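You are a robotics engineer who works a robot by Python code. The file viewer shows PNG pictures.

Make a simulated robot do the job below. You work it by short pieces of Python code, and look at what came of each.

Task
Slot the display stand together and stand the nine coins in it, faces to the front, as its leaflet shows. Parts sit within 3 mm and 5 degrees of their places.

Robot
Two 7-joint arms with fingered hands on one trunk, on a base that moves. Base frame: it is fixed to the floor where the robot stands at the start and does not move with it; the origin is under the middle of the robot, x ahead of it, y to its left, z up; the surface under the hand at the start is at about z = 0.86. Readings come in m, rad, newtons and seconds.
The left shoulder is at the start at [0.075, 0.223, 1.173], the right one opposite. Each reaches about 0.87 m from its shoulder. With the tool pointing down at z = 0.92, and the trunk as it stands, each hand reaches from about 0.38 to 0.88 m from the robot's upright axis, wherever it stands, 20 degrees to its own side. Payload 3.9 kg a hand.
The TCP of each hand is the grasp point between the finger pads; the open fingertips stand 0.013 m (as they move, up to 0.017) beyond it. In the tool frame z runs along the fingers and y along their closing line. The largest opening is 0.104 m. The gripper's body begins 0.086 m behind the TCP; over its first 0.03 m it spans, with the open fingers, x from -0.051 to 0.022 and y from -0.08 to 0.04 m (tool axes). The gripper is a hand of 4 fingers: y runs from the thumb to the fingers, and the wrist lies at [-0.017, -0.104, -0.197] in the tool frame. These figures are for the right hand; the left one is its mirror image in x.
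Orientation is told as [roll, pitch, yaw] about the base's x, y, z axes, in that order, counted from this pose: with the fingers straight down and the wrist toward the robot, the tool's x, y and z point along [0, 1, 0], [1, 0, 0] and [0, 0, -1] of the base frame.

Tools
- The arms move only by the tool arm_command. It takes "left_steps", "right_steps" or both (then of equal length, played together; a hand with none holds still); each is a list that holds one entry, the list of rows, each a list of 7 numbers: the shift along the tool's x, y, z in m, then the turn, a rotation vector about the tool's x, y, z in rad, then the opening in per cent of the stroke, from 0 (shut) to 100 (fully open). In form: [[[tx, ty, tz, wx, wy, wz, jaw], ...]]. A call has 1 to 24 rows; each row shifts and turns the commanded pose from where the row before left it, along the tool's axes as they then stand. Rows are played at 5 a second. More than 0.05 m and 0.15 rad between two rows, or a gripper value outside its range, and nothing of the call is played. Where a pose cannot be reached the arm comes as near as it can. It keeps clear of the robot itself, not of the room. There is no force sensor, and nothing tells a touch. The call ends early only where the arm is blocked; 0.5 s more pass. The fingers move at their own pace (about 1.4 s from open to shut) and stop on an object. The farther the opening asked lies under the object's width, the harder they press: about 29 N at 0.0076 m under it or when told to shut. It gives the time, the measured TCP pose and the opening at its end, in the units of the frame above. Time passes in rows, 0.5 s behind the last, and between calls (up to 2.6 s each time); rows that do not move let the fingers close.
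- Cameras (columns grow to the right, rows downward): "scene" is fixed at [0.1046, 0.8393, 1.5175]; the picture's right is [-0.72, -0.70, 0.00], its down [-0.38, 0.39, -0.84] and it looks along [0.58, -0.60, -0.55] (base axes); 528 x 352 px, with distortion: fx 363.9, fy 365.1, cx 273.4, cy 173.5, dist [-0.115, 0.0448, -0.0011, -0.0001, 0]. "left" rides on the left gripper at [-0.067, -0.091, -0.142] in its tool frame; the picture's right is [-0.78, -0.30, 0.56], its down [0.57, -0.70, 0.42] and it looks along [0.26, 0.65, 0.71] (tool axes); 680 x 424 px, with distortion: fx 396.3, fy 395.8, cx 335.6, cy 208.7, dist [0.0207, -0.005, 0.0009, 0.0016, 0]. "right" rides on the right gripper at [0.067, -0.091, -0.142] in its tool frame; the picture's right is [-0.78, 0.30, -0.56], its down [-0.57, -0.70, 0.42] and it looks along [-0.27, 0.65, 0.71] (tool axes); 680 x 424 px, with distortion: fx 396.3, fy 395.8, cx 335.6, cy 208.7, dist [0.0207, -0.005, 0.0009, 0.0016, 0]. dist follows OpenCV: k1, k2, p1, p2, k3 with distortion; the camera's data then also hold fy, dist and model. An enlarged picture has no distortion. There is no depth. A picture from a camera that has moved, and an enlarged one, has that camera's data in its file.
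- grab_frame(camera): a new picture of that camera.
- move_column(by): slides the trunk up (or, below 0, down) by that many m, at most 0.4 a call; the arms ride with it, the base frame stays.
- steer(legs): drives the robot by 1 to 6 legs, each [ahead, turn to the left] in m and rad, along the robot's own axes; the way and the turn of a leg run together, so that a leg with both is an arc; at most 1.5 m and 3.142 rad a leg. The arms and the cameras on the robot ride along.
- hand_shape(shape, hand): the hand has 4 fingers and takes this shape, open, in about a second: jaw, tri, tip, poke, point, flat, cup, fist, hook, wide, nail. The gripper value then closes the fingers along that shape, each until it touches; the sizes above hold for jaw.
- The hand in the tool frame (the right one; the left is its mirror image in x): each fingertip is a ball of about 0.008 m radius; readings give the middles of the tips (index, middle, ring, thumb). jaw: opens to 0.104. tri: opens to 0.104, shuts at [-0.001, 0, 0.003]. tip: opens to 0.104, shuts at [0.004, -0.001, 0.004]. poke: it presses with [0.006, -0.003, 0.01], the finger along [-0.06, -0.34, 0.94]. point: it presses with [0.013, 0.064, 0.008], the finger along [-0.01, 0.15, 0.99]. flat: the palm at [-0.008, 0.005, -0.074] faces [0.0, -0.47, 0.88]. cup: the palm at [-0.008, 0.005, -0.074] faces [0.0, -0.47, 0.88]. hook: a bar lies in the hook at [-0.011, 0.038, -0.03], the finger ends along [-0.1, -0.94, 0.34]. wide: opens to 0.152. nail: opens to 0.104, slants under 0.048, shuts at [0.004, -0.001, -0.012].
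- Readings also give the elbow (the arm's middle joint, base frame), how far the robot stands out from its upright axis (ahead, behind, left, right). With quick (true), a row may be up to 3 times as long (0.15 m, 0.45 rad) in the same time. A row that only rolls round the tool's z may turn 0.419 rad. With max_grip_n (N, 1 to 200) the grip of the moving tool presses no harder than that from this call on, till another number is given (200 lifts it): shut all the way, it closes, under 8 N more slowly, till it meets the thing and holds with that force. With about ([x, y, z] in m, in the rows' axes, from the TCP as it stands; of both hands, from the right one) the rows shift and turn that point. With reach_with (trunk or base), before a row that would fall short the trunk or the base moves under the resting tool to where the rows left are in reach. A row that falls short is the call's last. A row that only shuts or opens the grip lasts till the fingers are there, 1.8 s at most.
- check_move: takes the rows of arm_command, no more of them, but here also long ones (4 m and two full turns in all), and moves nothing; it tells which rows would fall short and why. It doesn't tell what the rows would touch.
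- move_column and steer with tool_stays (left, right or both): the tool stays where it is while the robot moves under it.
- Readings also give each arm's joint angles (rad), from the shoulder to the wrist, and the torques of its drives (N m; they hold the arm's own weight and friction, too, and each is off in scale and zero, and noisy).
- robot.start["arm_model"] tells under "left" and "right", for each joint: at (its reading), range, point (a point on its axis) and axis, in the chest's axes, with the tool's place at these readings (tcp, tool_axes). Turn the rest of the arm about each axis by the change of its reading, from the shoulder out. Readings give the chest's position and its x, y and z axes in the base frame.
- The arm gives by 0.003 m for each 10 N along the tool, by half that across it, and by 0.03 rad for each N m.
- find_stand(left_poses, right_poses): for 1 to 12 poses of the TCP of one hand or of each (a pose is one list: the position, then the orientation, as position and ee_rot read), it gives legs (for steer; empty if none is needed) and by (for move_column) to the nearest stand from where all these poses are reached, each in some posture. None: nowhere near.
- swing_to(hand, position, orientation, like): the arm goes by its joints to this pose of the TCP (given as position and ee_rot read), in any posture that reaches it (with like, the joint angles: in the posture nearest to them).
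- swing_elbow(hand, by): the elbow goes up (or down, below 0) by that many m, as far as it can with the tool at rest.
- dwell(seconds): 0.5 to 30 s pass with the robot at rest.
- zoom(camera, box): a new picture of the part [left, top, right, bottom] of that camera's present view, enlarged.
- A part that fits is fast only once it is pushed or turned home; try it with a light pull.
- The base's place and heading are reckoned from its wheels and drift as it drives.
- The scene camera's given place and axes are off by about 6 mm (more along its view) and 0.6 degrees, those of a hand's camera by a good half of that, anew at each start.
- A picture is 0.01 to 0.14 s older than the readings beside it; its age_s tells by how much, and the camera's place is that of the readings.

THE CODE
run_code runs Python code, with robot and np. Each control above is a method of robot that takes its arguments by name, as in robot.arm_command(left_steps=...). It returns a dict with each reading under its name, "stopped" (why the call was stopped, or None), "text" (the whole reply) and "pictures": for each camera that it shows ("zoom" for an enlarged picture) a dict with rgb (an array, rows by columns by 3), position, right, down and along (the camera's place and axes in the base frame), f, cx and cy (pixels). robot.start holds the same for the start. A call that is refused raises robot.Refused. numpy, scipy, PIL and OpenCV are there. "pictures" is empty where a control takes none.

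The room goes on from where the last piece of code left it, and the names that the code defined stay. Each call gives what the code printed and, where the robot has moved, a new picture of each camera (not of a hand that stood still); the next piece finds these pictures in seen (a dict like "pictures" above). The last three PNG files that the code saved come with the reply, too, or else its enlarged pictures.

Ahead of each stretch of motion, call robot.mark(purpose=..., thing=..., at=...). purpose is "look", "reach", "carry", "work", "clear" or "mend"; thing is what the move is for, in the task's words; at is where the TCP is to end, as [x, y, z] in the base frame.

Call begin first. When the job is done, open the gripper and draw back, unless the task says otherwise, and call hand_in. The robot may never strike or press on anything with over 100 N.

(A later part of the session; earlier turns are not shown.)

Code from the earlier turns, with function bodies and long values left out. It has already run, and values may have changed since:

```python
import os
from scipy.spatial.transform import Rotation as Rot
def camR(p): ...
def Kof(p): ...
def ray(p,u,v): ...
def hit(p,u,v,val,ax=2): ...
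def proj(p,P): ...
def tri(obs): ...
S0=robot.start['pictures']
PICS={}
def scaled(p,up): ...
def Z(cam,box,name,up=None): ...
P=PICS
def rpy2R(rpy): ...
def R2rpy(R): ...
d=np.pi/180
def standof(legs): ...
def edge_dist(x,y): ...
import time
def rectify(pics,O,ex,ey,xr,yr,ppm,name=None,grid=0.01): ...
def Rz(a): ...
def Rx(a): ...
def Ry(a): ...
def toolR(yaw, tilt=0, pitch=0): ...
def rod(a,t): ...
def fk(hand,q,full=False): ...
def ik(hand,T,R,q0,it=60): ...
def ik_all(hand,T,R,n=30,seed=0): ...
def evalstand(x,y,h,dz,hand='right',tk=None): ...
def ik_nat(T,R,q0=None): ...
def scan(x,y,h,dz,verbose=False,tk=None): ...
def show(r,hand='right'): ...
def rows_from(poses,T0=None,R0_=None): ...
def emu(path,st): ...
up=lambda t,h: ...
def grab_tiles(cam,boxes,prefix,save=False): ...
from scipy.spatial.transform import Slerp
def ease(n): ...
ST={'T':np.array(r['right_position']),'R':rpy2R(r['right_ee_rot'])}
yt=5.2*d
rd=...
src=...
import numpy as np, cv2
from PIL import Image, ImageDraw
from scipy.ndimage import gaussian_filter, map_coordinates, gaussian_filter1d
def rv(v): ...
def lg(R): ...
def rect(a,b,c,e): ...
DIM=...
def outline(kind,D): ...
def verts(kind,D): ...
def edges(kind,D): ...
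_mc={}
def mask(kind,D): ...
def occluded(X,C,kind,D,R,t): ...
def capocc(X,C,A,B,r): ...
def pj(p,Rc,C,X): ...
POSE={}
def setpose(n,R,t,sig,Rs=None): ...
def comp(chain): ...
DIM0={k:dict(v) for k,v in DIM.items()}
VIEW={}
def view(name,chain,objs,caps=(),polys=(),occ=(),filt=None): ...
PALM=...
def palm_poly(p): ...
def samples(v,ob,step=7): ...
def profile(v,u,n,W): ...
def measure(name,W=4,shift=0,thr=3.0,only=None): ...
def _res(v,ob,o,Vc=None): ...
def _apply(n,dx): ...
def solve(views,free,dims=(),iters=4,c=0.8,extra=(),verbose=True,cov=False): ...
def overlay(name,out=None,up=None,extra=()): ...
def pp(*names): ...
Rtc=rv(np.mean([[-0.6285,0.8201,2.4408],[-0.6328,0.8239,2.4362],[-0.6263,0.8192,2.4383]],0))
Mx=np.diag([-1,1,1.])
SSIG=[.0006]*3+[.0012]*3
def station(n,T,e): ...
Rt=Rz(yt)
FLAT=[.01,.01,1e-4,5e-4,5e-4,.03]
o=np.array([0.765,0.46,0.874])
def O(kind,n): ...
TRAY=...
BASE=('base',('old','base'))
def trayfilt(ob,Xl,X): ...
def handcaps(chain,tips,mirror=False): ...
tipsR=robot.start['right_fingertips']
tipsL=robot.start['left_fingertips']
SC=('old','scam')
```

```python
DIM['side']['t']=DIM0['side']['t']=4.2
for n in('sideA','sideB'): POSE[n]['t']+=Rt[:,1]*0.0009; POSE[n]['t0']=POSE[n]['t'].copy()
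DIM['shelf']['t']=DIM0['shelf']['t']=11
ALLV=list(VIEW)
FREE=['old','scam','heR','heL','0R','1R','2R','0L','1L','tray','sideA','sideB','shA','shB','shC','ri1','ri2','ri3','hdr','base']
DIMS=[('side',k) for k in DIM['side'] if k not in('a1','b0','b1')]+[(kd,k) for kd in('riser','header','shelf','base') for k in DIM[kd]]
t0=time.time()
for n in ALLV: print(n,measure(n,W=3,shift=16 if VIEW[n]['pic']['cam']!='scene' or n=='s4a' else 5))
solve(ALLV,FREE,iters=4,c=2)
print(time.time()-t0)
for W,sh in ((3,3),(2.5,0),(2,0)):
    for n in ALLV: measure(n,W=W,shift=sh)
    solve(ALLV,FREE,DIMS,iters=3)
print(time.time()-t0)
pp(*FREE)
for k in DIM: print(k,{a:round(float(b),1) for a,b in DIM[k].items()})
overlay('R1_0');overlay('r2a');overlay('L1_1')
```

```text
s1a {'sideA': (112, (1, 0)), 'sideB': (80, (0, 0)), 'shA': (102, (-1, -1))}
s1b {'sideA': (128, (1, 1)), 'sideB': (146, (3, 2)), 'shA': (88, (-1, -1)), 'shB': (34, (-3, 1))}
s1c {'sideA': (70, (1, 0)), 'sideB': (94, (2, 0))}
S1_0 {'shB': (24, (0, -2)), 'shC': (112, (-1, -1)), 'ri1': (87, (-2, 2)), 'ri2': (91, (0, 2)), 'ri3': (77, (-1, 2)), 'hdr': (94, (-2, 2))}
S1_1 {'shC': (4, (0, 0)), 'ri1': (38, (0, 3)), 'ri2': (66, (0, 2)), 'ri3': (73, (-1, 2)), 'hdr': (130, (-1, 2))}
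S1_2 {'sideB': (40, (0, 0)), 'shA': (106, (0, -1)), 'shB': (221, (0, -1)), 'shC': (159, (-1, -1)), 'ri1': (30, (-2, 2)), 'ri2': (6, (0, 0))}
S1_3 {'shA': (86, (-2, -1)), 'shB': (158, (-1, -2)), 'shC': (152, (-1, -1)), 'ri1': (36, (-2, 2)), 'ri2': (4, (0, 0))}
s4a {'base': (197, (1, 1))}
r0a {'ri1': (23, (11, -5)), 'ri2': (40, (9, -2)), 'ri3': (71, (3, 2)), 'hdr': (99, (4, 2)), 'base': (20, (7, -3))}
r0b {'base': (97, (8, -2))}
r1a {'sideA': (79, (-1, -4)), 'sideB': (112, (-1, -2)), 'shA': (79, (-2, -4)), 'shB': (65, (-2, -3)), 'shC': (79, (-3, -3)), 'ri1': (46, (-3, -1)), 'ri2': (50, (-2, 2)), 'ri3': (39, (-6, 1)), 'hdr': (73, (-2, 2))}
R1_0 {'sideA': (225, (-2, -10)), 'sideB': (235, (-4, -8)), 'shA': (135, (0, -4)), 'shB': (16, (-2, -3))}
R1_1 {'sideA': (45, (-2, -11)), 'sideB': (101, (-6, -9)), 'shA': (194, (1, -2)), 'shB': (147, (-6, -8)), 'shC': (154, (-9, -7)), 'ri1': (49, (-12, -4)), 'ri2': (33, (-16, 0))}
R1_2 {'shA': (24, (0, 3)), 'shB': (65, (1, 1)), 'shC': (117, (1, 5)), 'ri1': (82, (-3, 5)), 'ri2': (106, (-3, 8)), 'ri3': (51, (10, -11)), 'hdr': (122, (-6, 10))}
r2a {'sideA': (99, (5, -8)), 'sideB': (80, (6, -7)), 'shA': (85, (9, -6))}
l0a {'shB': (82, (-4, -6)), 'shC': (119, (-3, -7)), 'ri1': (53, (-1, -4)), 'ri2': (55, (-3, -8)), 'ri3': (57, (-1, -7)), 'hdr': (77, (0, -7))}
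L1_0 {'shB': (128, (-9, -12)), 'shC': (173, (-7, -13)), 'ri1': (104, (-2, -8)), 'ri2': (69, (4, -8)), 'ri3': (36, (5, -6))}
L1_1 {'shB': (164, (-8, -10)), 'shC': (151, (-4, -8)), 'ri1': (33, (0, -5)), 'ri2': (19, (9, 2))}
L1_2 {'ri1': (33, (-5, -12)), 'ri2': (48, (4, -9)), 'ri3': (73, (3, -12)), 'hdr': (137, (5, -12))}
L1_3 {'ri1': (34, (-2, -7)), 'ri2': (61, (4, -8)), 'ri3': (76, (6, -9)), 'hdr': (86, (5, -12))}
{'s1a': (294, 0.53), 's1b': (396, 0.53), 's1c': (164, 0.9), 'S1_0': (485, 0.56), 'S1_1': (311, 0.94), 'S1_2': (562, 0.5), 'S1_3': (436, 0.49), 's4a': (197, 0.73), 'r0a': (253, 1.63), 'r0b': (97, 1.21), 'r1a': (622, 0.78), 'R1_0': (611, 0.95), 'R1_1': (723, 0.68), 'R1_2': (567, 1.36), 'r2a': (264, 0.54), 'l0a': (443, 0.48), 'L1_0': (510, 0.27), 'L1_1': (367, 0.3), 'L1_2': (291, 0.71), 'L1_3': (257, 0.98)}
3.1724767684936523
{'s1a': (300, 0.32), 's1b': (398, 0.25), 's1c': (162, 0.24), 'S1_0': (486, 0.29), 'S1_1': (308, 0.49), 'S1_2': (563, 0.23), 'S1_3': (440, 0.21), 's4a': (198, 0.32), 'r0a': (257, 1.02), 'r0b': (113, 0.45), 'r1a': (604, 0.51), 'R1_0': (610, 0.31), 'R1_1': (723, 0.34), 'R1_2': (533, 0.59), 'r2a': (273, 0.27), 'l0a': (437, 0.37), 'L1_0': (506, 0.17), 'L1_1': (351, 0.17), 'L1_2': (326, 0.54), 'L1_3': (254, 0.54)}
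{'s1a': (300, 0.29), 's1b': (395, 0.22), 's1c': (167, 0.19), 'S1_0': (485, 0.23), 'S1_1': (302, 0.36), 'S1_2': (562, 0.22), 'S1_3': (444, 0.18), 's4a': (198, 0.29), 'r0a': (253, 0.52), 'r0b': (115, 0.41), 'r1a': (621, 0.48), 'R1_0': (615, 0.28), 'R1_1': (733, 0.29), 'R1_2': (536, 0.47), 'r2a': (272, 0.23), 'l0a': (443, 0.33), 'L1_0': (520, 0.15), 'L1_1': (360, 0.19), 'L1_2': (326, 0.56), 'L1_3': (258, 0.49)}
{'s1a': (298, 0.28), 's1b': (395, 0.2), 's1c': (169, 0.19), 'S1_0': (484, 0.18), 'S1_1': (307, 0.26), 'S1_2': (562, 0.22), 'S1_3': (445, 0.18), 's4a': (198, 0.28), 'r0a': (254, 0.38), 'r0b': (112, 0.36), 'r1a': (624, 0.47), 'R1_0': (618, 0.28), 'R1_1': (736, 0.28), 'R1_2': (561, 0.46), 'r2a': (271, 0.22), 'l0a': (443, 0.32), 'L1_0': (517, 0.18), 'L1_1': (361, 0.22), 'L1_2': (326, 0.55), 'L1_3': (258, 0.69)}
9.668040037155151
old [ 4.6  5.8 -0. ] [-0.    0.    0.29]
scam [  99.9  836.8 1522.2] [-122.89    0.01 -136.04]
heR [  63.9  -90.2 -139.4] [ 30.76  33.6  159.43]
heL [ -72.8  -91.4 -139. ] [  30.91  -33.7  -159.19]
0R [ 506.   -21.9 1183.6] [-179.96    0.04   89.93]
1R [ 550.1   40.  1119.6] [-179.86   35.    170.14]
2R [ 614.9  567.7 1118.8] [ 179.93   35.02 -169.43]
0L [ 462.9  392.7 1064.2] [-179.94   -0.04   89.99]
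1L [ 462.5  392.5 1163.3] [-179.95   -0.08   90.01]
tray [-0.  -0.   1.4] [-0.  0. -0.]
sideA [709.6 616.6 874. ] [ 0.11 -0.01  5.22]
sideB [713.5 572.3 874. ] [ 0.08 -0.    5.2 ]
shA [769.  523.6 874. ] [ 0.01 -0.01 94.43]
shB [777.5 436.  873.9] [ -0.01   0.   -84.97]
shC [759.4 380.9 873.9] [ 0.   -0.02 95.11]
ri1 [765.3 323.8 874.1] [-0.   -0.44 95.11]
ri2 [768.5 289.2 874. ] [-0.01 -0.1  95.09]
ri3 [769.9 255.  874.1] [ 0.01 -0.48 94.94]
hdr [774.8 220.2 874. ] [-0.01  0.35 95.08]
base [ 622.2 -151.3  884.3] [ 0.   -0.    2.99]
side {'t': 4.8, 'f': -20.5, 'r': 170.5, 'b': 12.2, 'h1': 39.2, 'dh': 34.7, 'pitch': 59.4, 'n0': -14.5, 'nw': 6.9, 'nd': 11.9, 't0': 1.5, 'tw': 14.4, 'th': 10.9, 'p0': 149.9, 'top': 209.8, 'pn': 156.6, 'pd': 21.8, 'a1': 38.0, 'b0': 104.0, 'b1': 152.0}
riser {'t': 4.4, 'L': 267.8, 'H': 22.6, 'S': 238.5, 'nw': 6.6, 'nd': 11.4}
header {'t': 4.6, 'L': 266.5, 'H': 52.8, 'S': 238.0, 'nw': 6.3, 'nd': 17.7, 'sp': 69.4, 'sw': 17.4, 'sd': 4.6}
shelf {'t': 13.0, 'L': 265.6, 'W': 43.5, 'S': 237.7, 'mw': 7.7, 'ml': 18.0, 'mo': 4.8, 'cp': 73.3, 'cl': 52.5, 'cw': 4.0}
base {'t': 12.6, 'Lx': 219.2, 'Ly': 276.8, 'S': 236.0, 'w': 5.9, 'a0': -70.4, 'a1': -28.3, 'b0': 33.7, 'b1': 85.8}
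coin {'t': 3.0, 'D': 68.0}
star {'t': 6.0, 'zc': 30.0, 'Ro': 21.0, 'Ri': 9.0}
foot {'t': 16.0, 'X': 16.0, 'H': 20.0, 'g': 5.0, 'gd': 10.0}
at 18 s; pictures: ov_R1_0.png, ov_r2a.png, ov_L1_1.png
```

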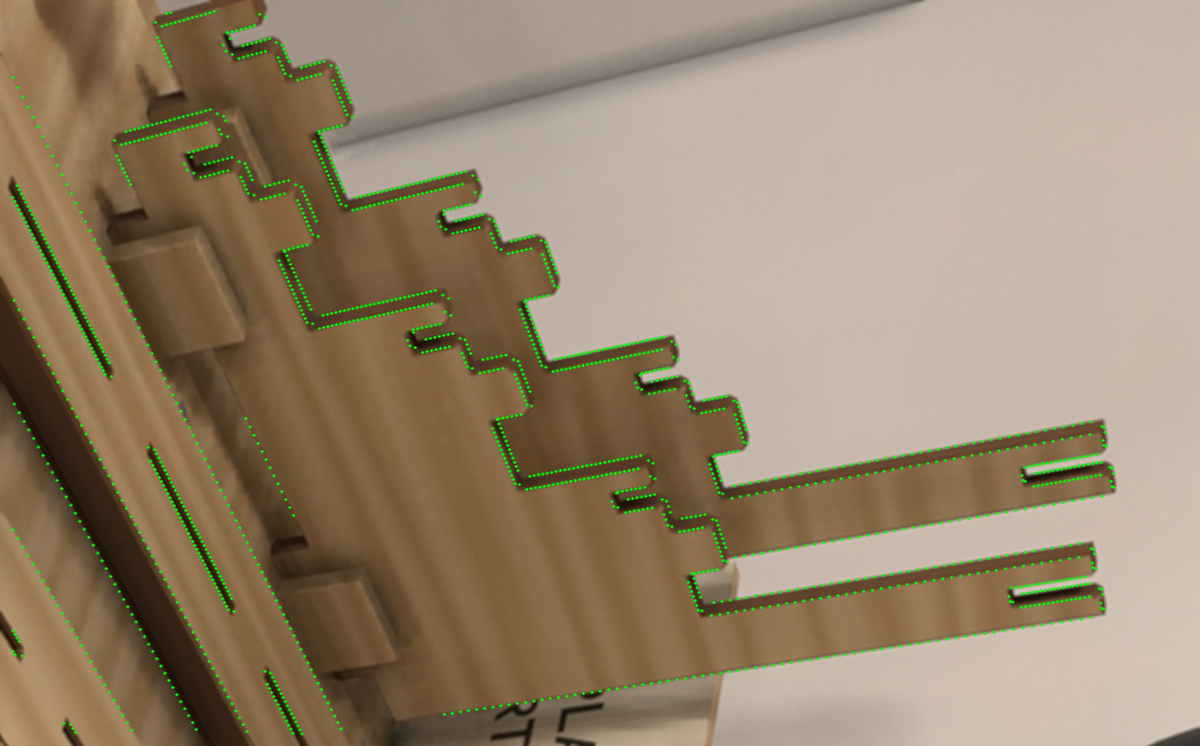

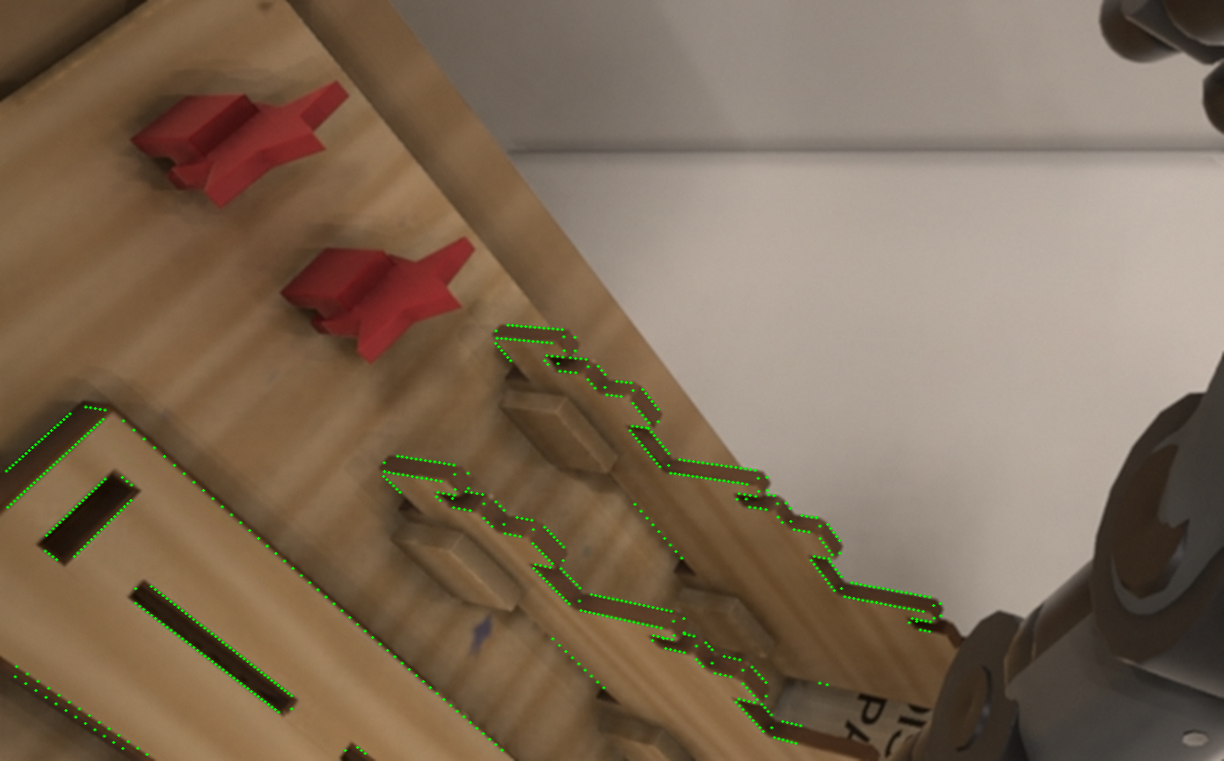

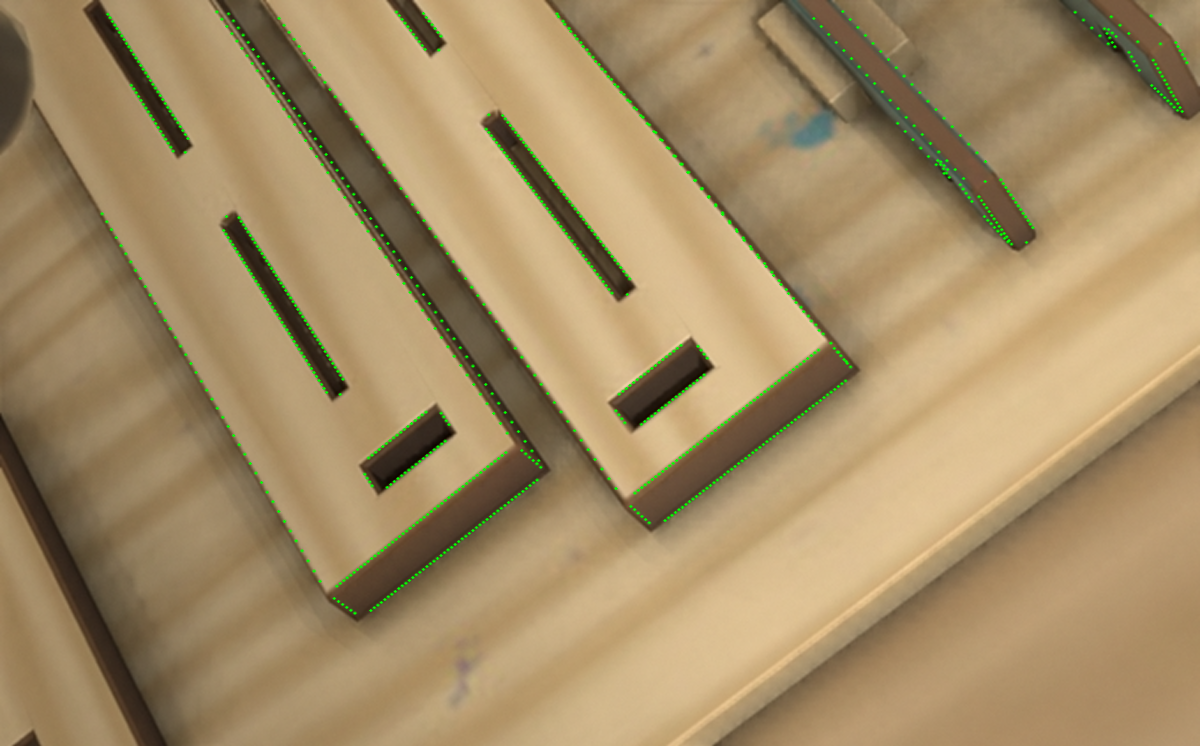

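```python
DIM0={k:dict(v) for k,v in DIM.items()}
for W,sh in ((2,2),(2,0),(1.5,0)):
    for n in ALLV: measure(n,W=W,shift=sh)
    cv_=solve(ALLV,FREE,DIMS,iters=3,cov=True,verbose=(W==1.5))
pp('heR','old','scam','tray','base'); print({k:cv_[k] for k in('heR','old','scam','tray','base')})
for k in('side','riser','header','shelf','base'): print(k,{a:round(float(b),1) for a,b in DIM[k].items()})
CMD={'T':POSE['2R']['t'].copy(),'R':POSE['2R']['R'].copy(),'j':100.}
LOG=[]
def traj(wps,tau=0.4,v=0.22,w=0.65):
    T,q,j=CMD['T'],Rot.from_matrix(CMD['R']).as_quat(),CMD['j']; ts=[0];X=[np.r_[T,q,j]]
    for wp in wps:
        Tn=np.array(wp[0],float); qn=Rot.from_matrix(wp[1]).as_quat(); qn*=np.sign(qn@q); jn=j if len(wp)<3 or wp[2] is None else wp[2]; vv=wp[3] if len(wp)>3 else v
        ang=2*np.arccos(min(1,qn@q)); du=max(np.linalg.norm(Tn-T)/vv,ang/w,abs(jn-j)/75,0.02)
        n=max(1,int(ang/0.2)+1); sl=Slerp([0,1],Rot.from_quat([q,qn]))
        for k in range(1,n+1):
            qq=sl(k/n).as_quat(); qq*=np.sign(qq@X[-1][3:7]); ts.append(ts[-1]+du/n); X.append(np.r_[T+(Tn-T)*k/n,qq,j+(jn-j)*k/n])
        T,q,j=Tn,qn,jn
    ts=np.array(ts);X=np.array(X); N=int(np.ceil((ts[-1]+tau)/0.2-1e-6)); out=[]
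    for t in np.linspace(0,ts[-1]+tau,N+1)[1:]:
        tt=np.linspace(t-tau,t,41); x=np.array([np.interp(tt,ts,X[:,k]).mean() for k in range(8)])
        out.append((x[:3],Rot.from_quat(x[3:7]).as_matrix(),float(np.clip(x[7],0,100))))
    return out
NS=[2]
def run(poses,**kw):
    global LAST
    n=len(poses); k=int(np.ceil(n/24)); 
    for part in np.array_split(np.arange(n),k):
        ps=[poses[i] for i in part]; rows=rows_from(ps)
        r=robot.arm_command(right_steps=[rows],**kw); LAST=r
        CMD['T'],CMD['R'],CMD['j']=ps[-1][0].copy(),ps[-1][1].copy(),ps[-1][2]
        if r['stopped']: print('STOPPED',r['stopped']); break
    e=np.array(r['right_position'])-CMD['T']; er=lg(rpy2R(r['right_ee_rot'])@CMD['R'].T)
    LOG.append((CMD['T'].copy(),CMD['R'].copy(),e,er,np.array(r['right_joint angles']),np.array(r['right_joint torques'])))
    print(f"t {r['time']} rows {n} pos {np.array(r['right_position'])} err mm {np.round(e*1000,1)} deg {np.degrees(er).round(2)} w {r['right_width']} q {np.round(r['right_joint angles'],2)} tq {np.array(r['right_joint torques'])} chest z {r['chest position'][2]}")
    return r
def check(poses):
    k=max(1,int(np.ceil(len(poses)/24))); ps=poses[::-1][::k][::-1]
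    return robot.check_move(right_steps=[rows_from(ps)])['text'].split('\n')[0]
def go(wps,tau=0.4,v=0.22,w=0.65,**kw):
    poses=traj(wps,tau,v,w); c=check(poses)
    if 'every row is in reach' not in c: raise RuntimeError(c)
    return run(poses,**kw)
def newstation():
    NS[0]+=1; n=f'{NS[0]}R'; station(n,LAST['right_position'],LAST['right_ee_rot']); return n
def W_(ob): return comp(ob[1])
def yawof(R): return np.degrees(np.arctan2(R[1,0],R[0,0]))
R_,t_=W_(TRAY[1]); print(t_,yawof(R_))
G_side=np.array([0.075,0,0.061])
Tg=t_+R_@G_side; Rg=toolR(yawof(R_)+90,-35); print(Tg)
pre=Tg-Rg[:,2]*0.065
print(pre,check(traj([(pre,Rg,22),(Tg,Rg,22,0.08)])))
```

```text
{'s1a': (295, 0.25), 's1b': (392, 0.18), 's1c': (170, 0.2), 'S1_0': (487, 0.19), 'S1_1': (304, 0.24), 'S1_2': (553, 0.23), 'S1_3': (438, 0.18), 's4a': (198, 0.25), 'r0a': (252, 0.27), 'r0b': (113, 0.57), 'r1a': (624, 0.46), 'R1_0': (617, 0.29), 'R1_1': (730, 0.29), 'R1_2': (581, 0.32), 'r2a': (267, 0.24), 'l0a': (433, 0.22), 'L1_0': (505, 0.2), 'L1_1': (356, 0.23), 'L1_2': (321, 0.38), 'L1_3': (260, 0.36)}
heR [  64.6  -89.7 -139.8] [ 30.83  33.65 159.47]
old [ 4.2  5.6 -0. ] [-0.    0.    0.27]
scam [  97.1  837.2 1523.1] [-122.89    0.06 -135.91]
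tray [ 0.  -0.   1.1] [ 0.  0. -0.]
base [ 623.9 -151.3  883.6] [ 0.   -0.    3.04]
{'heR': array([0.96, 1.  , 1.86, 0.1 , 0.06, 0.14]), 'old': array([2.04, 2.01, 0.01, 0.  , 0.  , 0.11]), 'scam': array([2.26, 2.23, 2.03, 0.04, 0.04, 0.15]), 'tray': array([0.  , 0.  , 1.87, 0.  , 0.  , 0.  ]), 'base': array([1.27, 1.02, 1.89, 0.01, 0.01, 0.16])}
side {'t': 4.8, 'f': -20.6, 'r': 170.8, 'b': 12.4, 'h1': 39.3, 'dh': 34.8, 'pitch': 59.5, 'n0': -14.6, 'nw': 6.9, 'nd': 11.9, 't0': 1.4, 'tw': 14.4, 'th': 10.9, 'p0': 150.1, 'top': 210.3, 'pn': 156.8, 'pd': 22.2, 'a1': 38.0, 'b0': 104.0, 'b1': 152.0}
riser {'t': 4.6, 'L': 268.1, 'H': 22.7, 'S': 238.9, 'nw': 7.0, 'nd': 11.7}
header {'t': 4.6, 'L': 267.6, 'H': 53.0, 'S': 238.8, 'nw': 6.4, 'nd': 17.8, 'sp': 69.5, 'sw': 17.4, 'sd': 4.7}
shelf {'t': 13.1, 'L': 266.3, 'W': 43.6, 'S': 238.4, 'mw': 7.7, 'ml': 18.0, 'mo': 4.8, 'cp': 73.5, 'cl': 52.6, 'cw': 4.0}
base {'t': 12.7, 'Lx': 220.8, 'Ly': 277.1, 'S': 236.4, 'w': 5.6, 'a0': -70.8, 'a1': -28.4, 'b0': 33.4, 'b1': 85.8}
[0.7148 0.5828 0.8751] 5.591562414796876
[0.7895 0.5899 0.9361]
[0.7524 0.5863 0.9894] every row is in reach
at 18 s; pictures: scene
```

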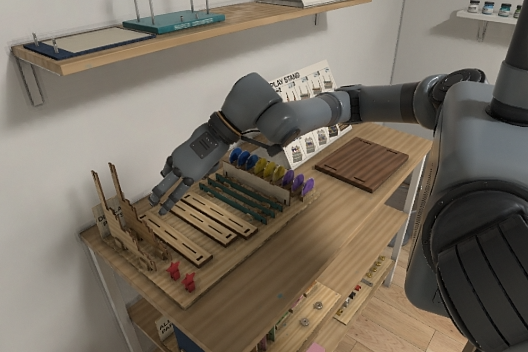

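```python
robot.mark(purpose='reach',thing='first side panel',at=list(map(float,Tg)))
r=go([(pre,Rg,22)]); print(r['right_fingertips'])
s3=newstation()
Z('right',[0,0,680,424],'r3',1.8); Z('right',[200,130,520,424],'r3b',1.8); Z('scene',[85,170,205,270],'s5',2.4)
```

```text
t 20.4 rows 8 pos [0.7529 0.586  0.991 ] err mm [ 0.5 -0.3  1.6] deg [ 0.   -0.01  0.32] w 0.0228 q [ 0.94  0.6  -1.05  1.59  0.68 -0.8  -0.29] tq [16.81  3.12  8.92  2.44 -1.11  0.85  0.05] chest z 1.2727
[[0.0084, 0.0169, 0.0038], [-0.0111, 0.0159, 0.0029], [-0.0302, -0.0064, -0.0534], [-0.0009, -0.0192, 0.0024]]
at 20 s; pictures: scene, right, r3.png, r3b.png, s5.png
```

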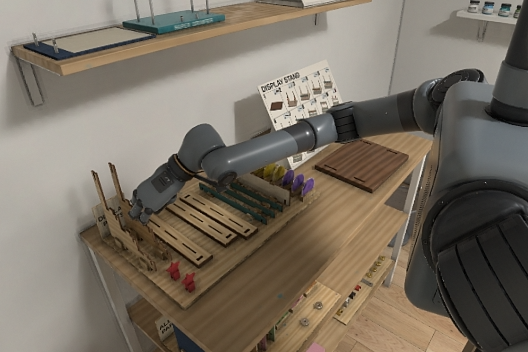

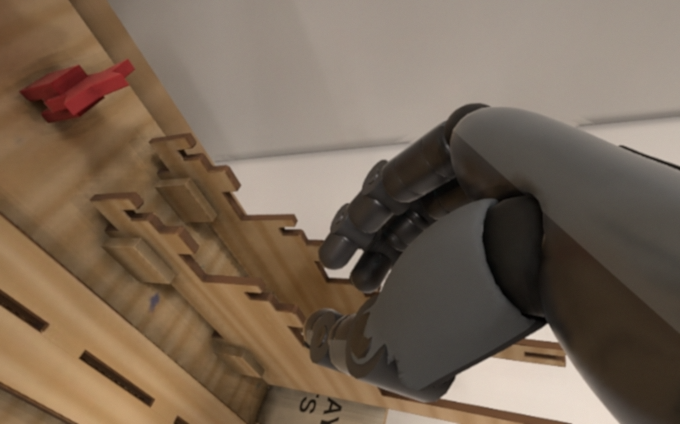

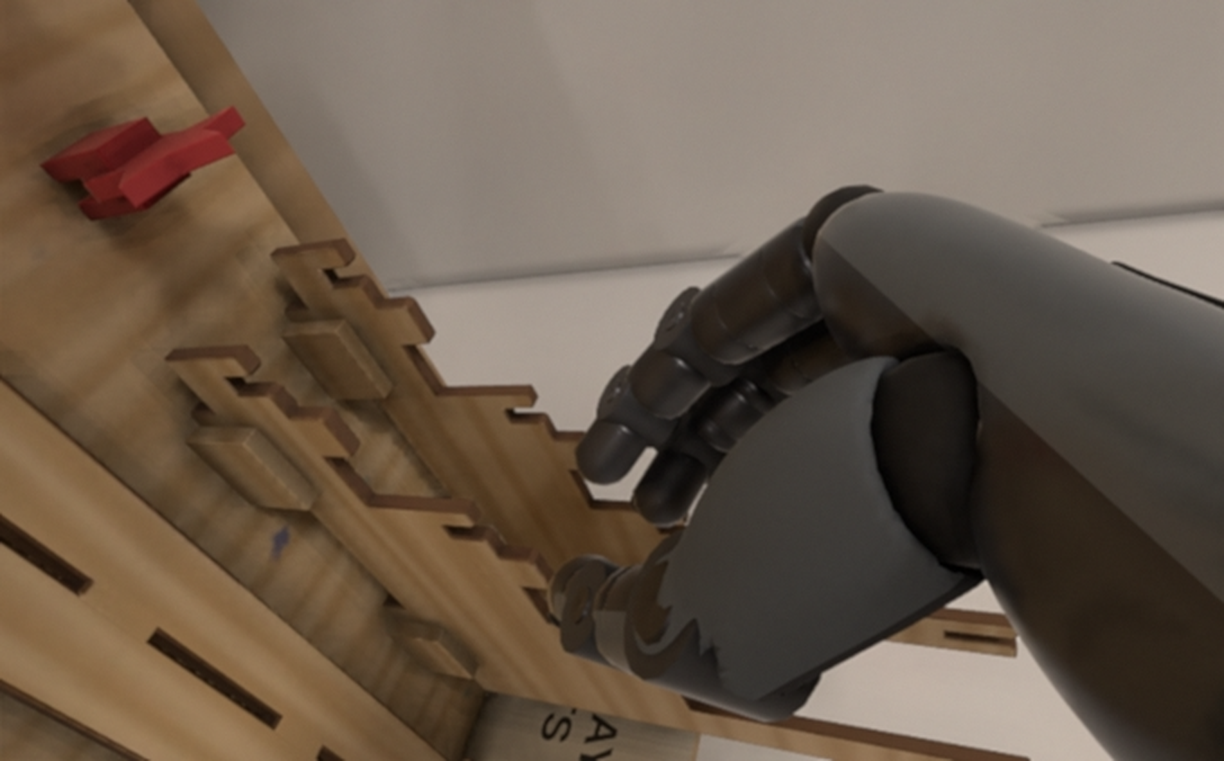

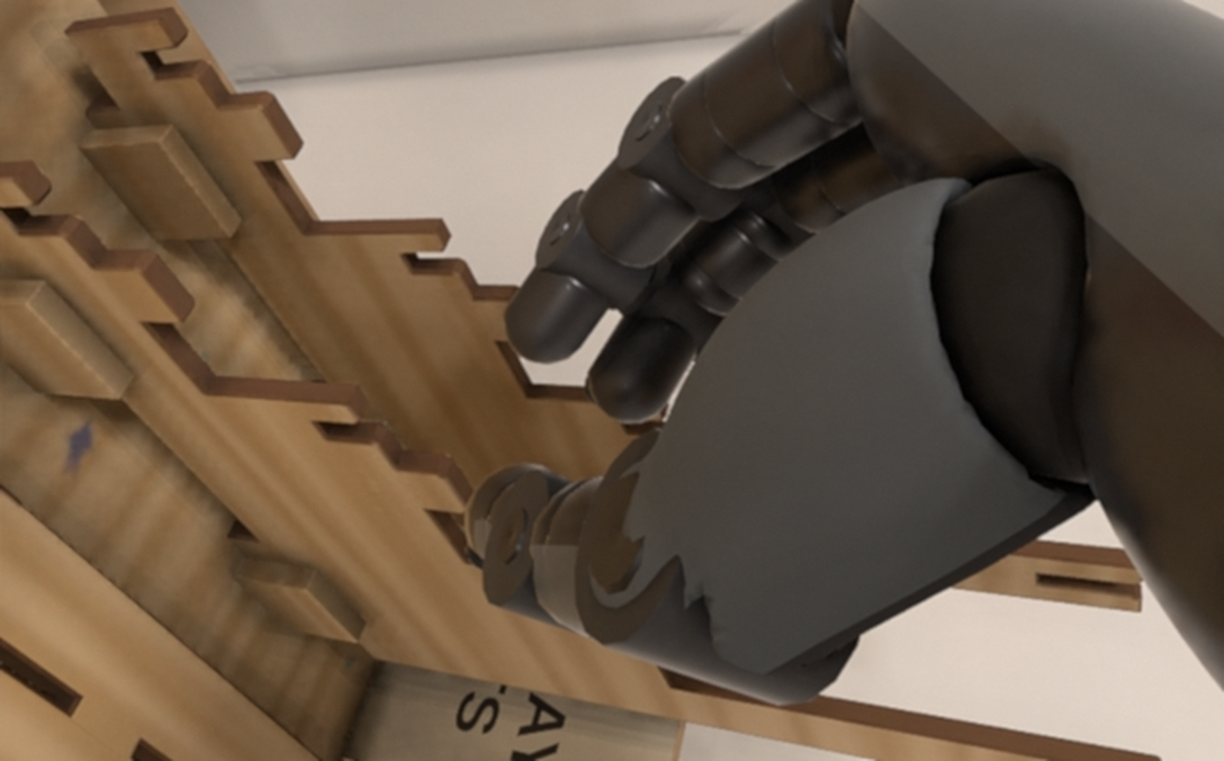

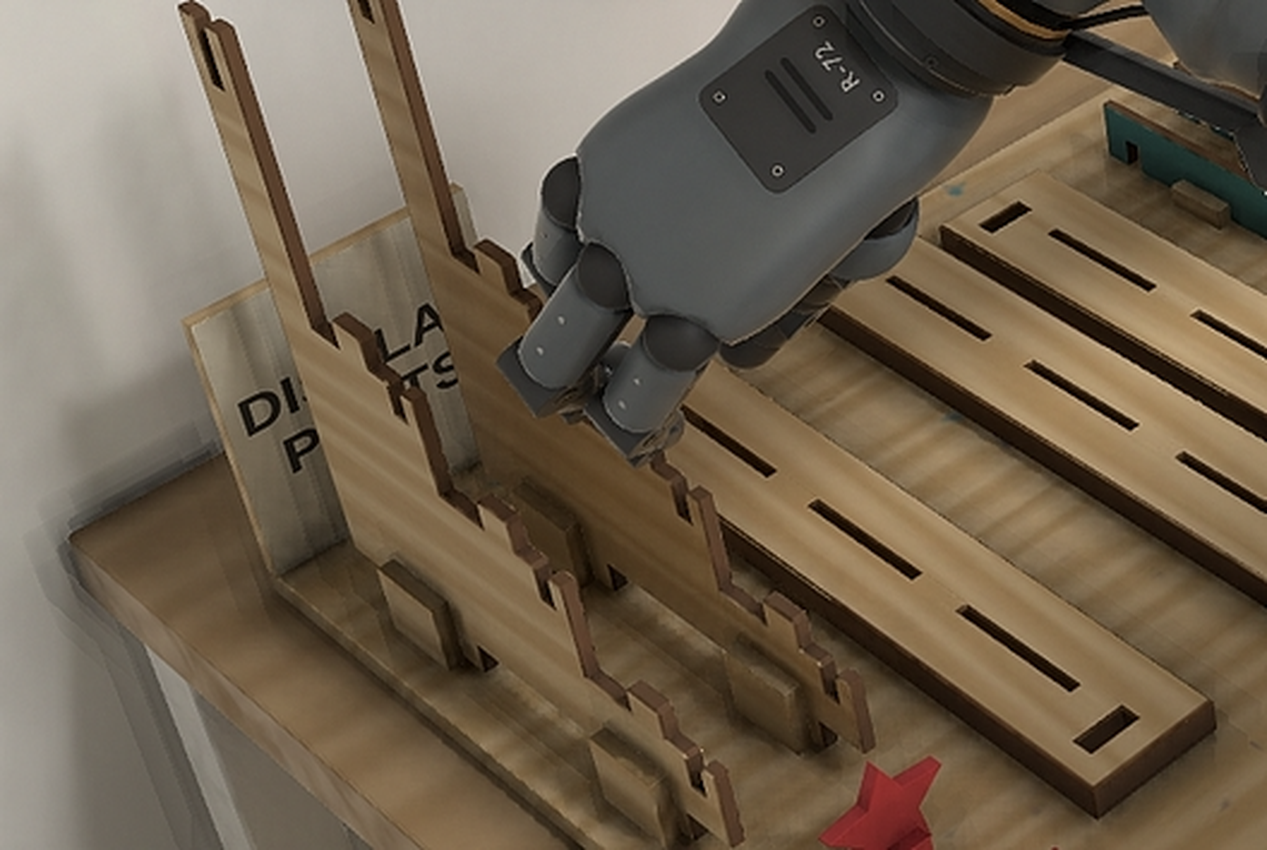

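```python
HANDN=np.array([(314,250),(333,203),(363,168),(383,153),(443,113),(470,98),(560,113),(690,158),(690,430),(608,430),(546,333),(457,388),(440,406),(378,393),(305,367),(298,320),(318,303),(343,306),(350,295),(343,278),(320,270)],float)
def poly_in(p,pl):
    full=S0['right']; q=cv2.undistortPoints(np.array(pl,float).reshape(-1,1,2),Kof(full),np.array(full['dist']))[:,0]
    return q*p['f']+[p['cx'],p['cy']]
for n in ('r3','r3b'):
    view(n,(s3,'heR'),TRAY[:3],polys=[poly_in(PICS[n],HANDN)],filt=trayfilt); print(measure(n,W=3,shift=10))
ALLV+=['r3','r3b']; FREE.append(s3)
solve(['r3','r3b'],[s3],c=1.5)
for it in range(2):
    for n in ('r3','r3b'): measure(n,W=2)
    cv_=solve(ALLV,FREE,DIMS,iters=3,cov=True,verbose=it==1)
pp('heR','old','scam','tray','base',s3,TRAY[1][1]); print(POSE[s3]['t']-POSE[s3]['t0'],np.degrees(lg(POSE[s3]['R']@POSE[s3]['R0'].T)))
print({k:cv_[k] for k in('heR','old','scam','tray','base')})
print(pj(PICS['r3b'],POSE['heR']['R'],POSE['heR']['t'],np.array(LAST['right_fingertips'])))
R_,t_=W_(TRAY[1]); Rs,ts=comp((s3,)); print('tcp in side frame',R_.T@(ts-t_)*1000, np.degrees(lg((R_@toolR(90,-35))@Rs.T)))
overlay('r3b')
```

```text
{'sideA': (95, (1, 1)), 'sideB': (102, (2, 2)), 'shA': (80, (3, 3))}
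{'sideA': (136, (2, 2)), 'sideB': (132, (2, 3)), 'shA': (41, (2, 2))}
{'r3': (277, 0.27), 'r3b': (309, 0.39)}
{'s1a': (295, 0.28), 's1b': (392, 0.21), 's1c': (170, 0.22), 'S1_0': (487, 0.19), 'S1_1': (304, 0.24), 'S1_2': (553, 0.23), 'S1_3': (438, 0.18), 's4a': (198, 0.26), 'r0a': (252, 0.27), 'r0b': (113, 0.56), 'r1a': (624, 0.46), 'R1_0': (617, 0.3), 'R1_1': (730, 0.29), 'R1_2': (581, 0.32), 'r2a': (267, 0.25), 'l0a': (433, 0.22), 'L1_0': (505, 0.2), 'L1_1': (356, 0.23), 'L1_2': (321, 0.38), 'L1_3': (260, 0.35), 'r3': (284, 0.22), 'r3b': (309, 0.28)}
heR [  65.   -89.4 -140.1] [ 30.77  33.64 159.47]
old [ 5.5  3.8 -0. ] [0.   0.   0.39]
scam [  97.   837.5 1523.5] [-122.89    0.08 -135.94]
tray [ 0.  -0.   1.4] [ 0.  0. -0.]
base [ 623.4 -151.   884. ] [ 0.   -0.    3.01]
3R [752.4 586.2 990.7] [-179.99   34.98 -174.13]
('old', 'tray', 'sideB') [715.1 582.5 875.4] [ 0.14 -0.    5.69]
[-0.0005  0.0002 -0.0003] [-0.0096  0.0303 -0.0521]
{'heR': array([0.93, 0.97, 1.81, 0.09, 0.06, 0.13]), 'old': array([1.75, 1.72, 0.01, 0.  , 0.  , 0.09]), 'scam': array([2.13, 2.12, 2.  , 0.04, 0.04, 0.14]), 'tray': array([0.  , 0.  , 1.83, 0.  , 0.  , 0.  ]), 'base': array([1.22, 0.97, 1.85, 0.01, 0.01, 0.15])}
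[[524.8955 306.8083]
 [608.8307 366.2878]
 [918.9093 441.7719]
 [505.795  508.8654]]
tcp in side frame [ 37.4859   0.2321 115.2559] [ 0.1496 -0.0121 -0.1671]
at 20 s; pictures: ov_r3b.png
```

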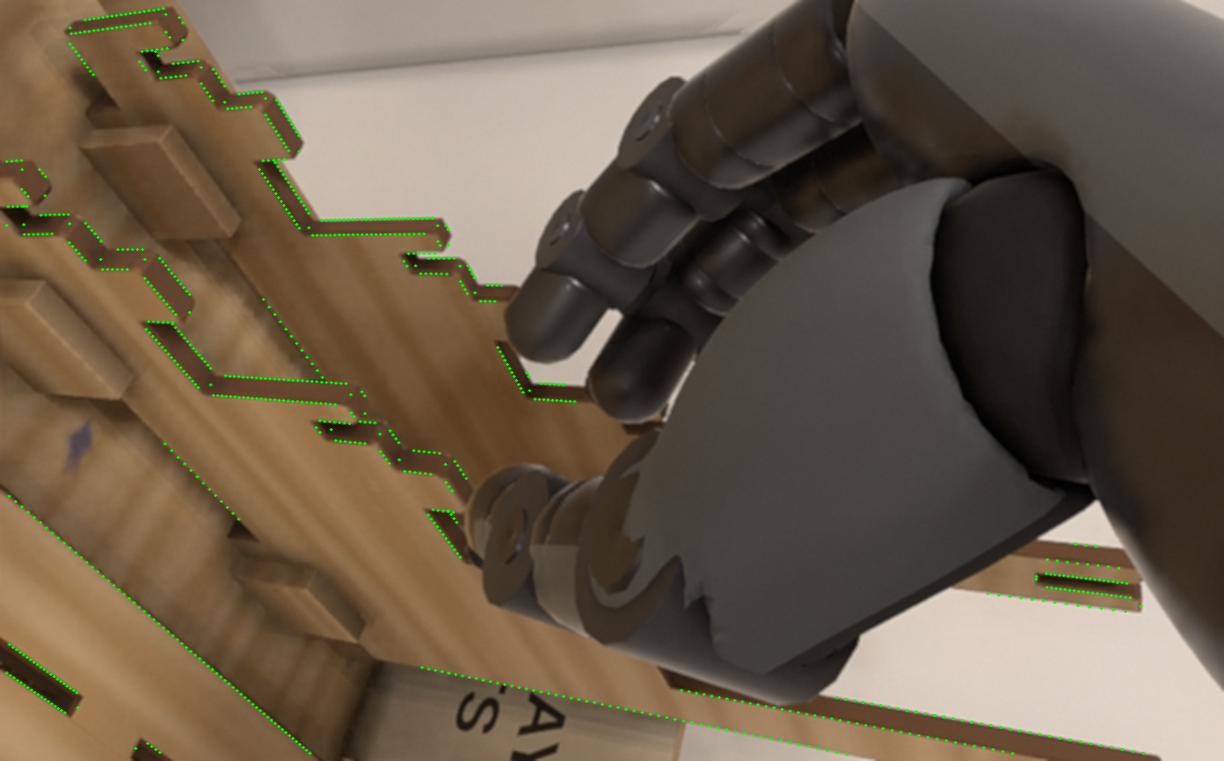

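```python
BIAS={'t':np.zeros(3),'R':np.eye(3)}
def setbias(st,k=1.0):
    Rs,ts=comp((st,)); BIAS['t']=(ts-CMD['T'])*k; BIAS['R']=rv(lg(Rs@CMD['R'].T)*k)
def cmd(T,R): return (np.array(T)-BIAS['t'],BIAS['R'].T@R)
setbias(s3,0.7)
Tg=t_+R_@G_side; Rg=toolR(yawof(R_)+90,-35)
poses=traj([(*cmd(Tg,Rg),22,0.08)]); poses.append((poses[-1][0],poses[-1][1],0.0))
r=run(poses); print(r['right_fingertips'])
s4=newstation()
Z('right',[0,0,680,424],'r4',1.8); Z('right',[100,150,520,424],'r4b',1.8); Z('scene',[85,170,205,270],'s6',2.4)
```

```text
t 23.8 rows 8 pos [0.7922 0.5887 0.937 ] err mm [ 2.5 -1.2  1.5] deg [ 0.06 -0.1   0.35] w 0.0011 q [ 0.95  0.51 -1.09  1.33  0.74 -0.64 -0.4 ] tq [17.74  3.08  7.65  2.41 -1.05  0.68  0.06] chest z 1.2727
[[0.0068, 0.0087, 0.004], [-0.011, 0.0071, 0.0042], [-0.0296, -0.0067, -0.0586], [0.0001, -0.0071, 0.0021]]
at 24 s; pictures: scene, right, r4.png, r4b.png, s6.png
```

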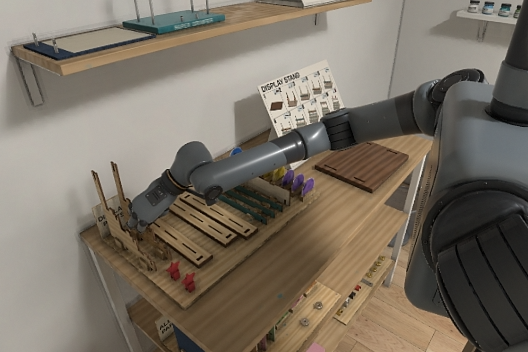

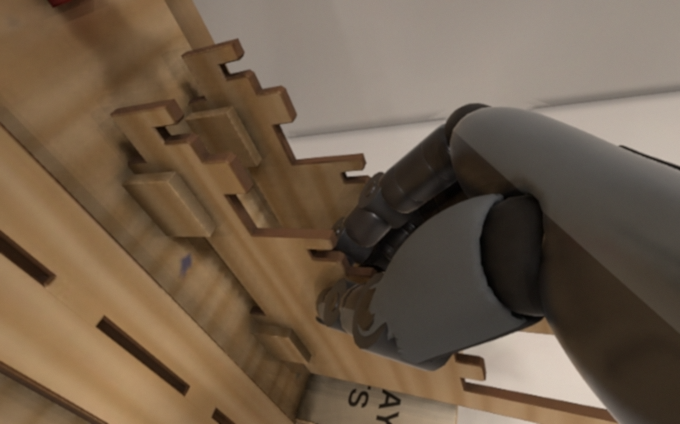

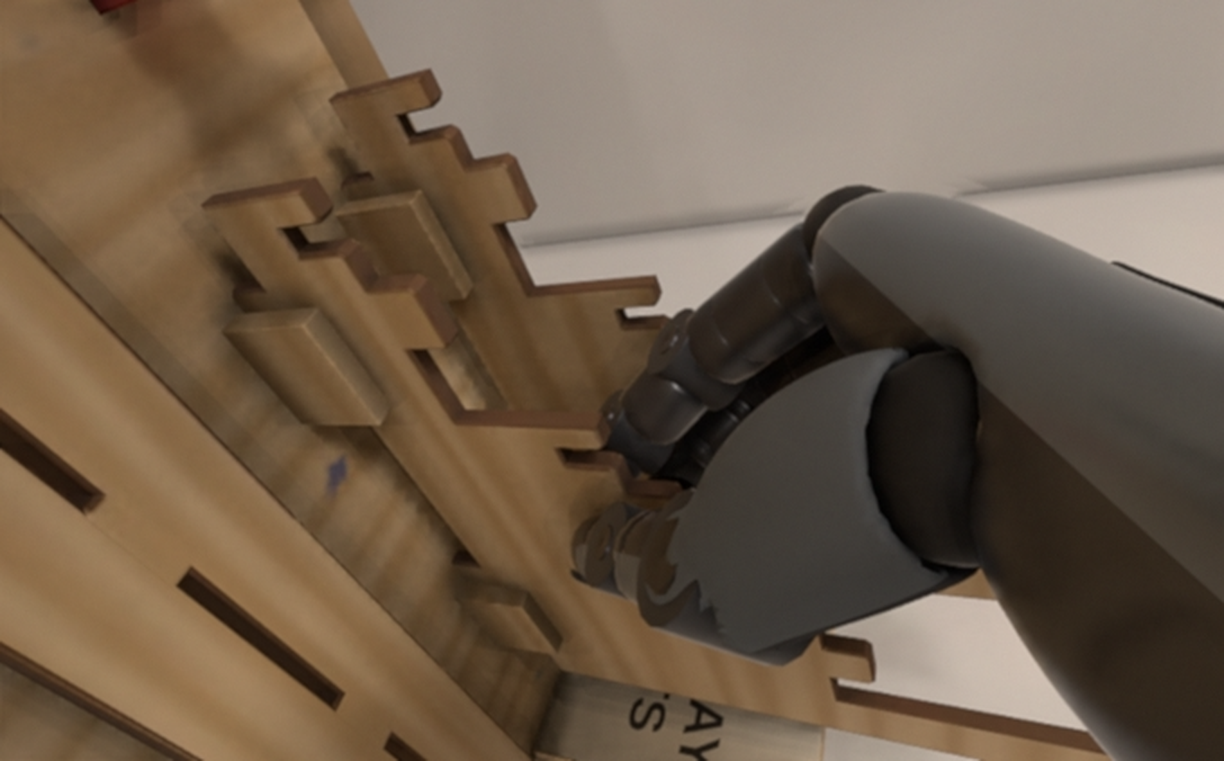

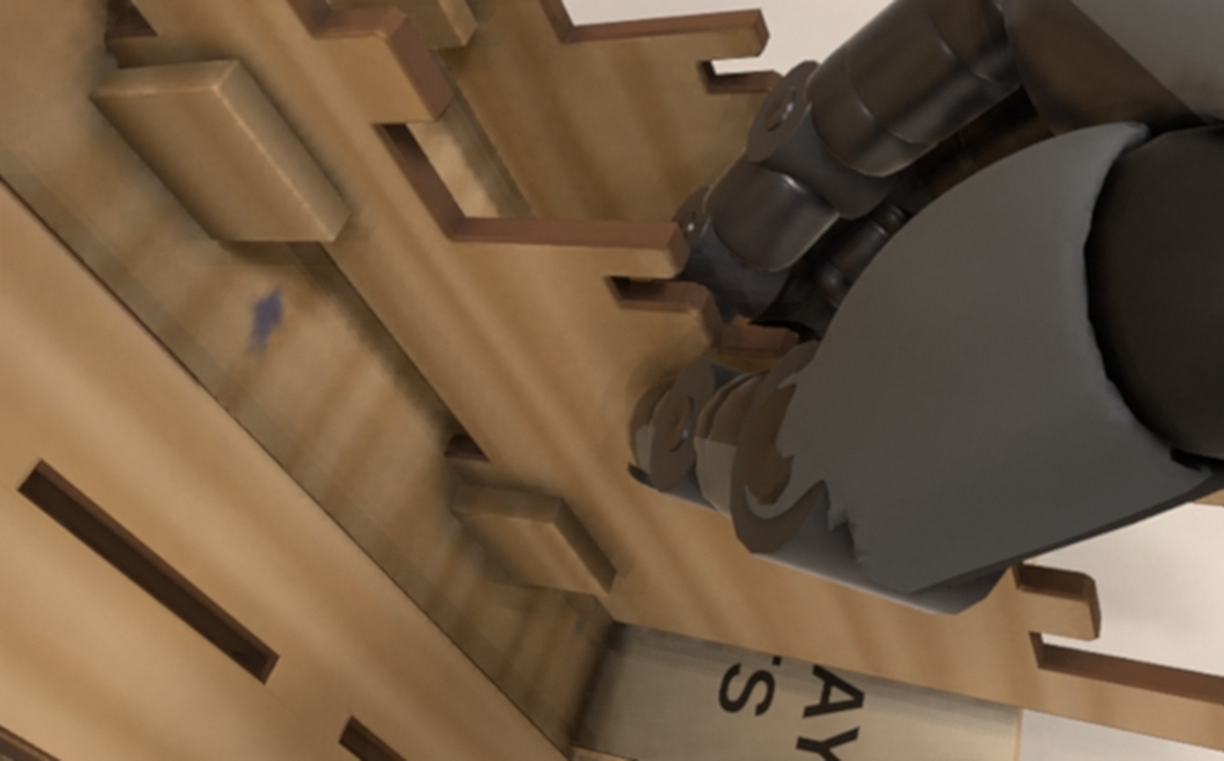

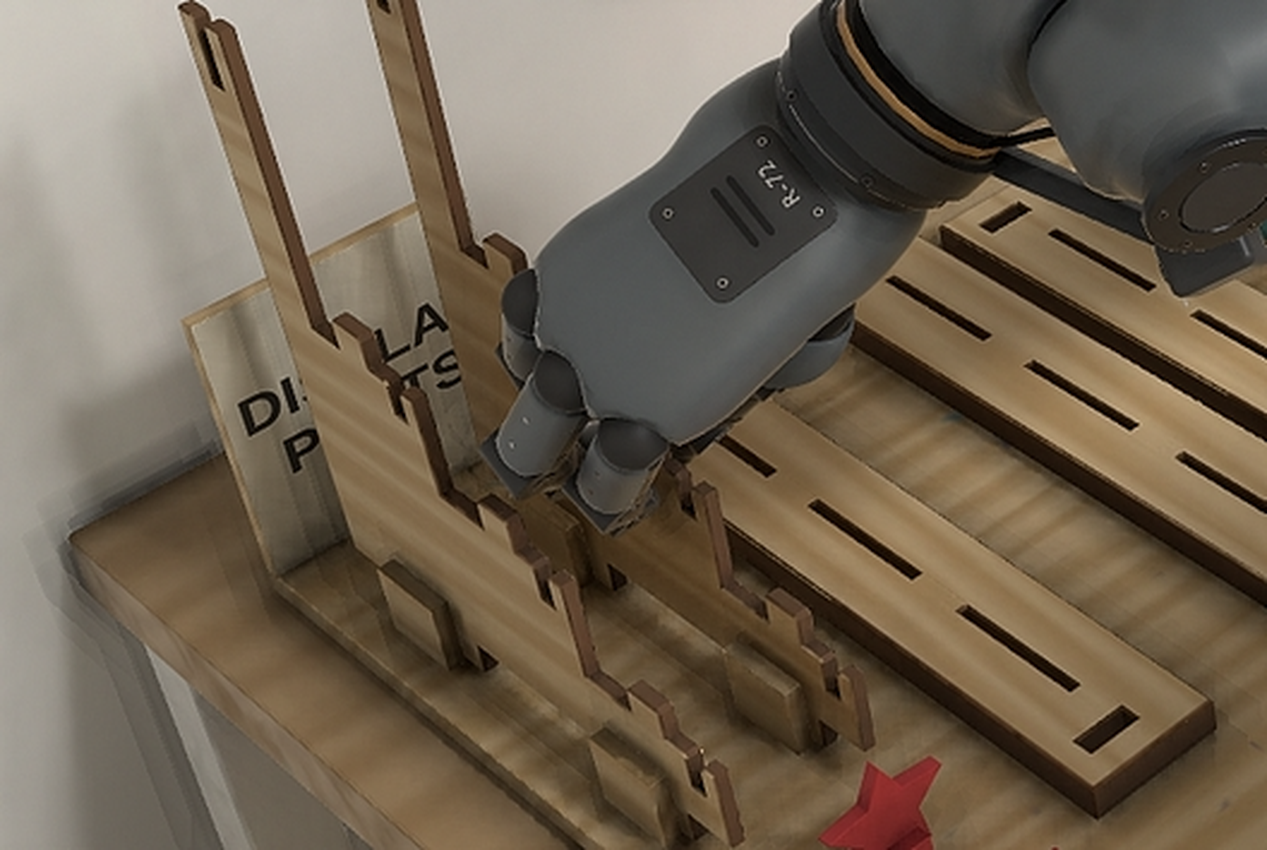

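```python
import re,ast
def probe(row):
    r=robot.check_move(right_steps=[[list(map(float,row))+[float(CMD['j'])]]])
    m=re.search(r'\(base frame\): (\[\[.*\]\])',r['text']); return np.array(ast.literal_eval(m.group(1)))
def sync():
    cols=[];mid=[]
    for k in range(3):
        e=np.zeros(6); e[k]=3.0
        a=probe(e); b=probe(-e); cols.append((a-b).mean(0)/6.0); mid.append((a+b)/2)
    R=np.array(cols).T; u,s,vt=np.linalg.svd(R); R=u@vt
    p0=np.mean(mid,0); pr=[probe(np.r_[0,0,0,np.eye(3)[k]*np.pi]) for k in range(3)]
    T=((p0+sum(pr))/4).mean(0)
    return T,R
t0=time.time(); T_,Rq=sync(); print(time.time()-t0)
print(T_,CMD['T'],LAST['right_position'],np.degrees(lg(Rq@CMD['R'].T)),np.degrees(lg(rpy2R(LAST['right_ee_rot'])@Rq.T)))
```

```text
Traceback (most recent call last):
  File "code36", line 15, in <module>
    t0=time.time(); T_,Rq=sync(); print(time.time()-t0)
                          ~~~~^^
  File "code36", line 10, in sync
    a=probe(e); b=probe(-e); cols.append((a-b).mean(0)/6.0); mid.append((a+b)/2)
  File "code36", line 4, in probe
    r=robot.check_move(right_steps=[[list(map(float,row))+[float(CMD['j'])]]])
Refused: 3.0 is not a number from -1.5 to 1.5
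at 24 s; pictures: none, as the robot has not moved
```

```python
def sync():
    cols=[];mid=[]
    for k in range(3):
        e=np.zeros(6); e[k]=1.5
        a=probe(e); b=probe(-e); cols.append((a-b).mean(0)/3.0); mid.append((a+b)/2)
    R=np.array(cols).T; u,s,vt=np.linalg.svd(R); R=u@vt
    p0=np.mean(mid,0); pr=[probe(np.r_[0,0,0,np.eye(3)[k]*3.14]) for k in range(3)]
    T=((p0+sum(pr))/4).mean(0)
    return T,R
t0=time.time(); T_,Rq=sync(); print(time.time()-t0)
print(T_,CMD['T'],LAST['right_position'],np.degrees(lg(Rq@CMD['R'].T)),np.degrees(lg(rpy2R(LAST['right_ee_rot'])@Rq.T)))
```

```text
5.091745138168335
[0.7906 0.589  0.9371] [0.7897 0.5899 0.9355] [0.7922, 0.5887, 0.937] [-0.0435 -0.0288  0.0697] [ 0.1065 -0.0712  0.2808]
at 24 s; pictures: scene
```

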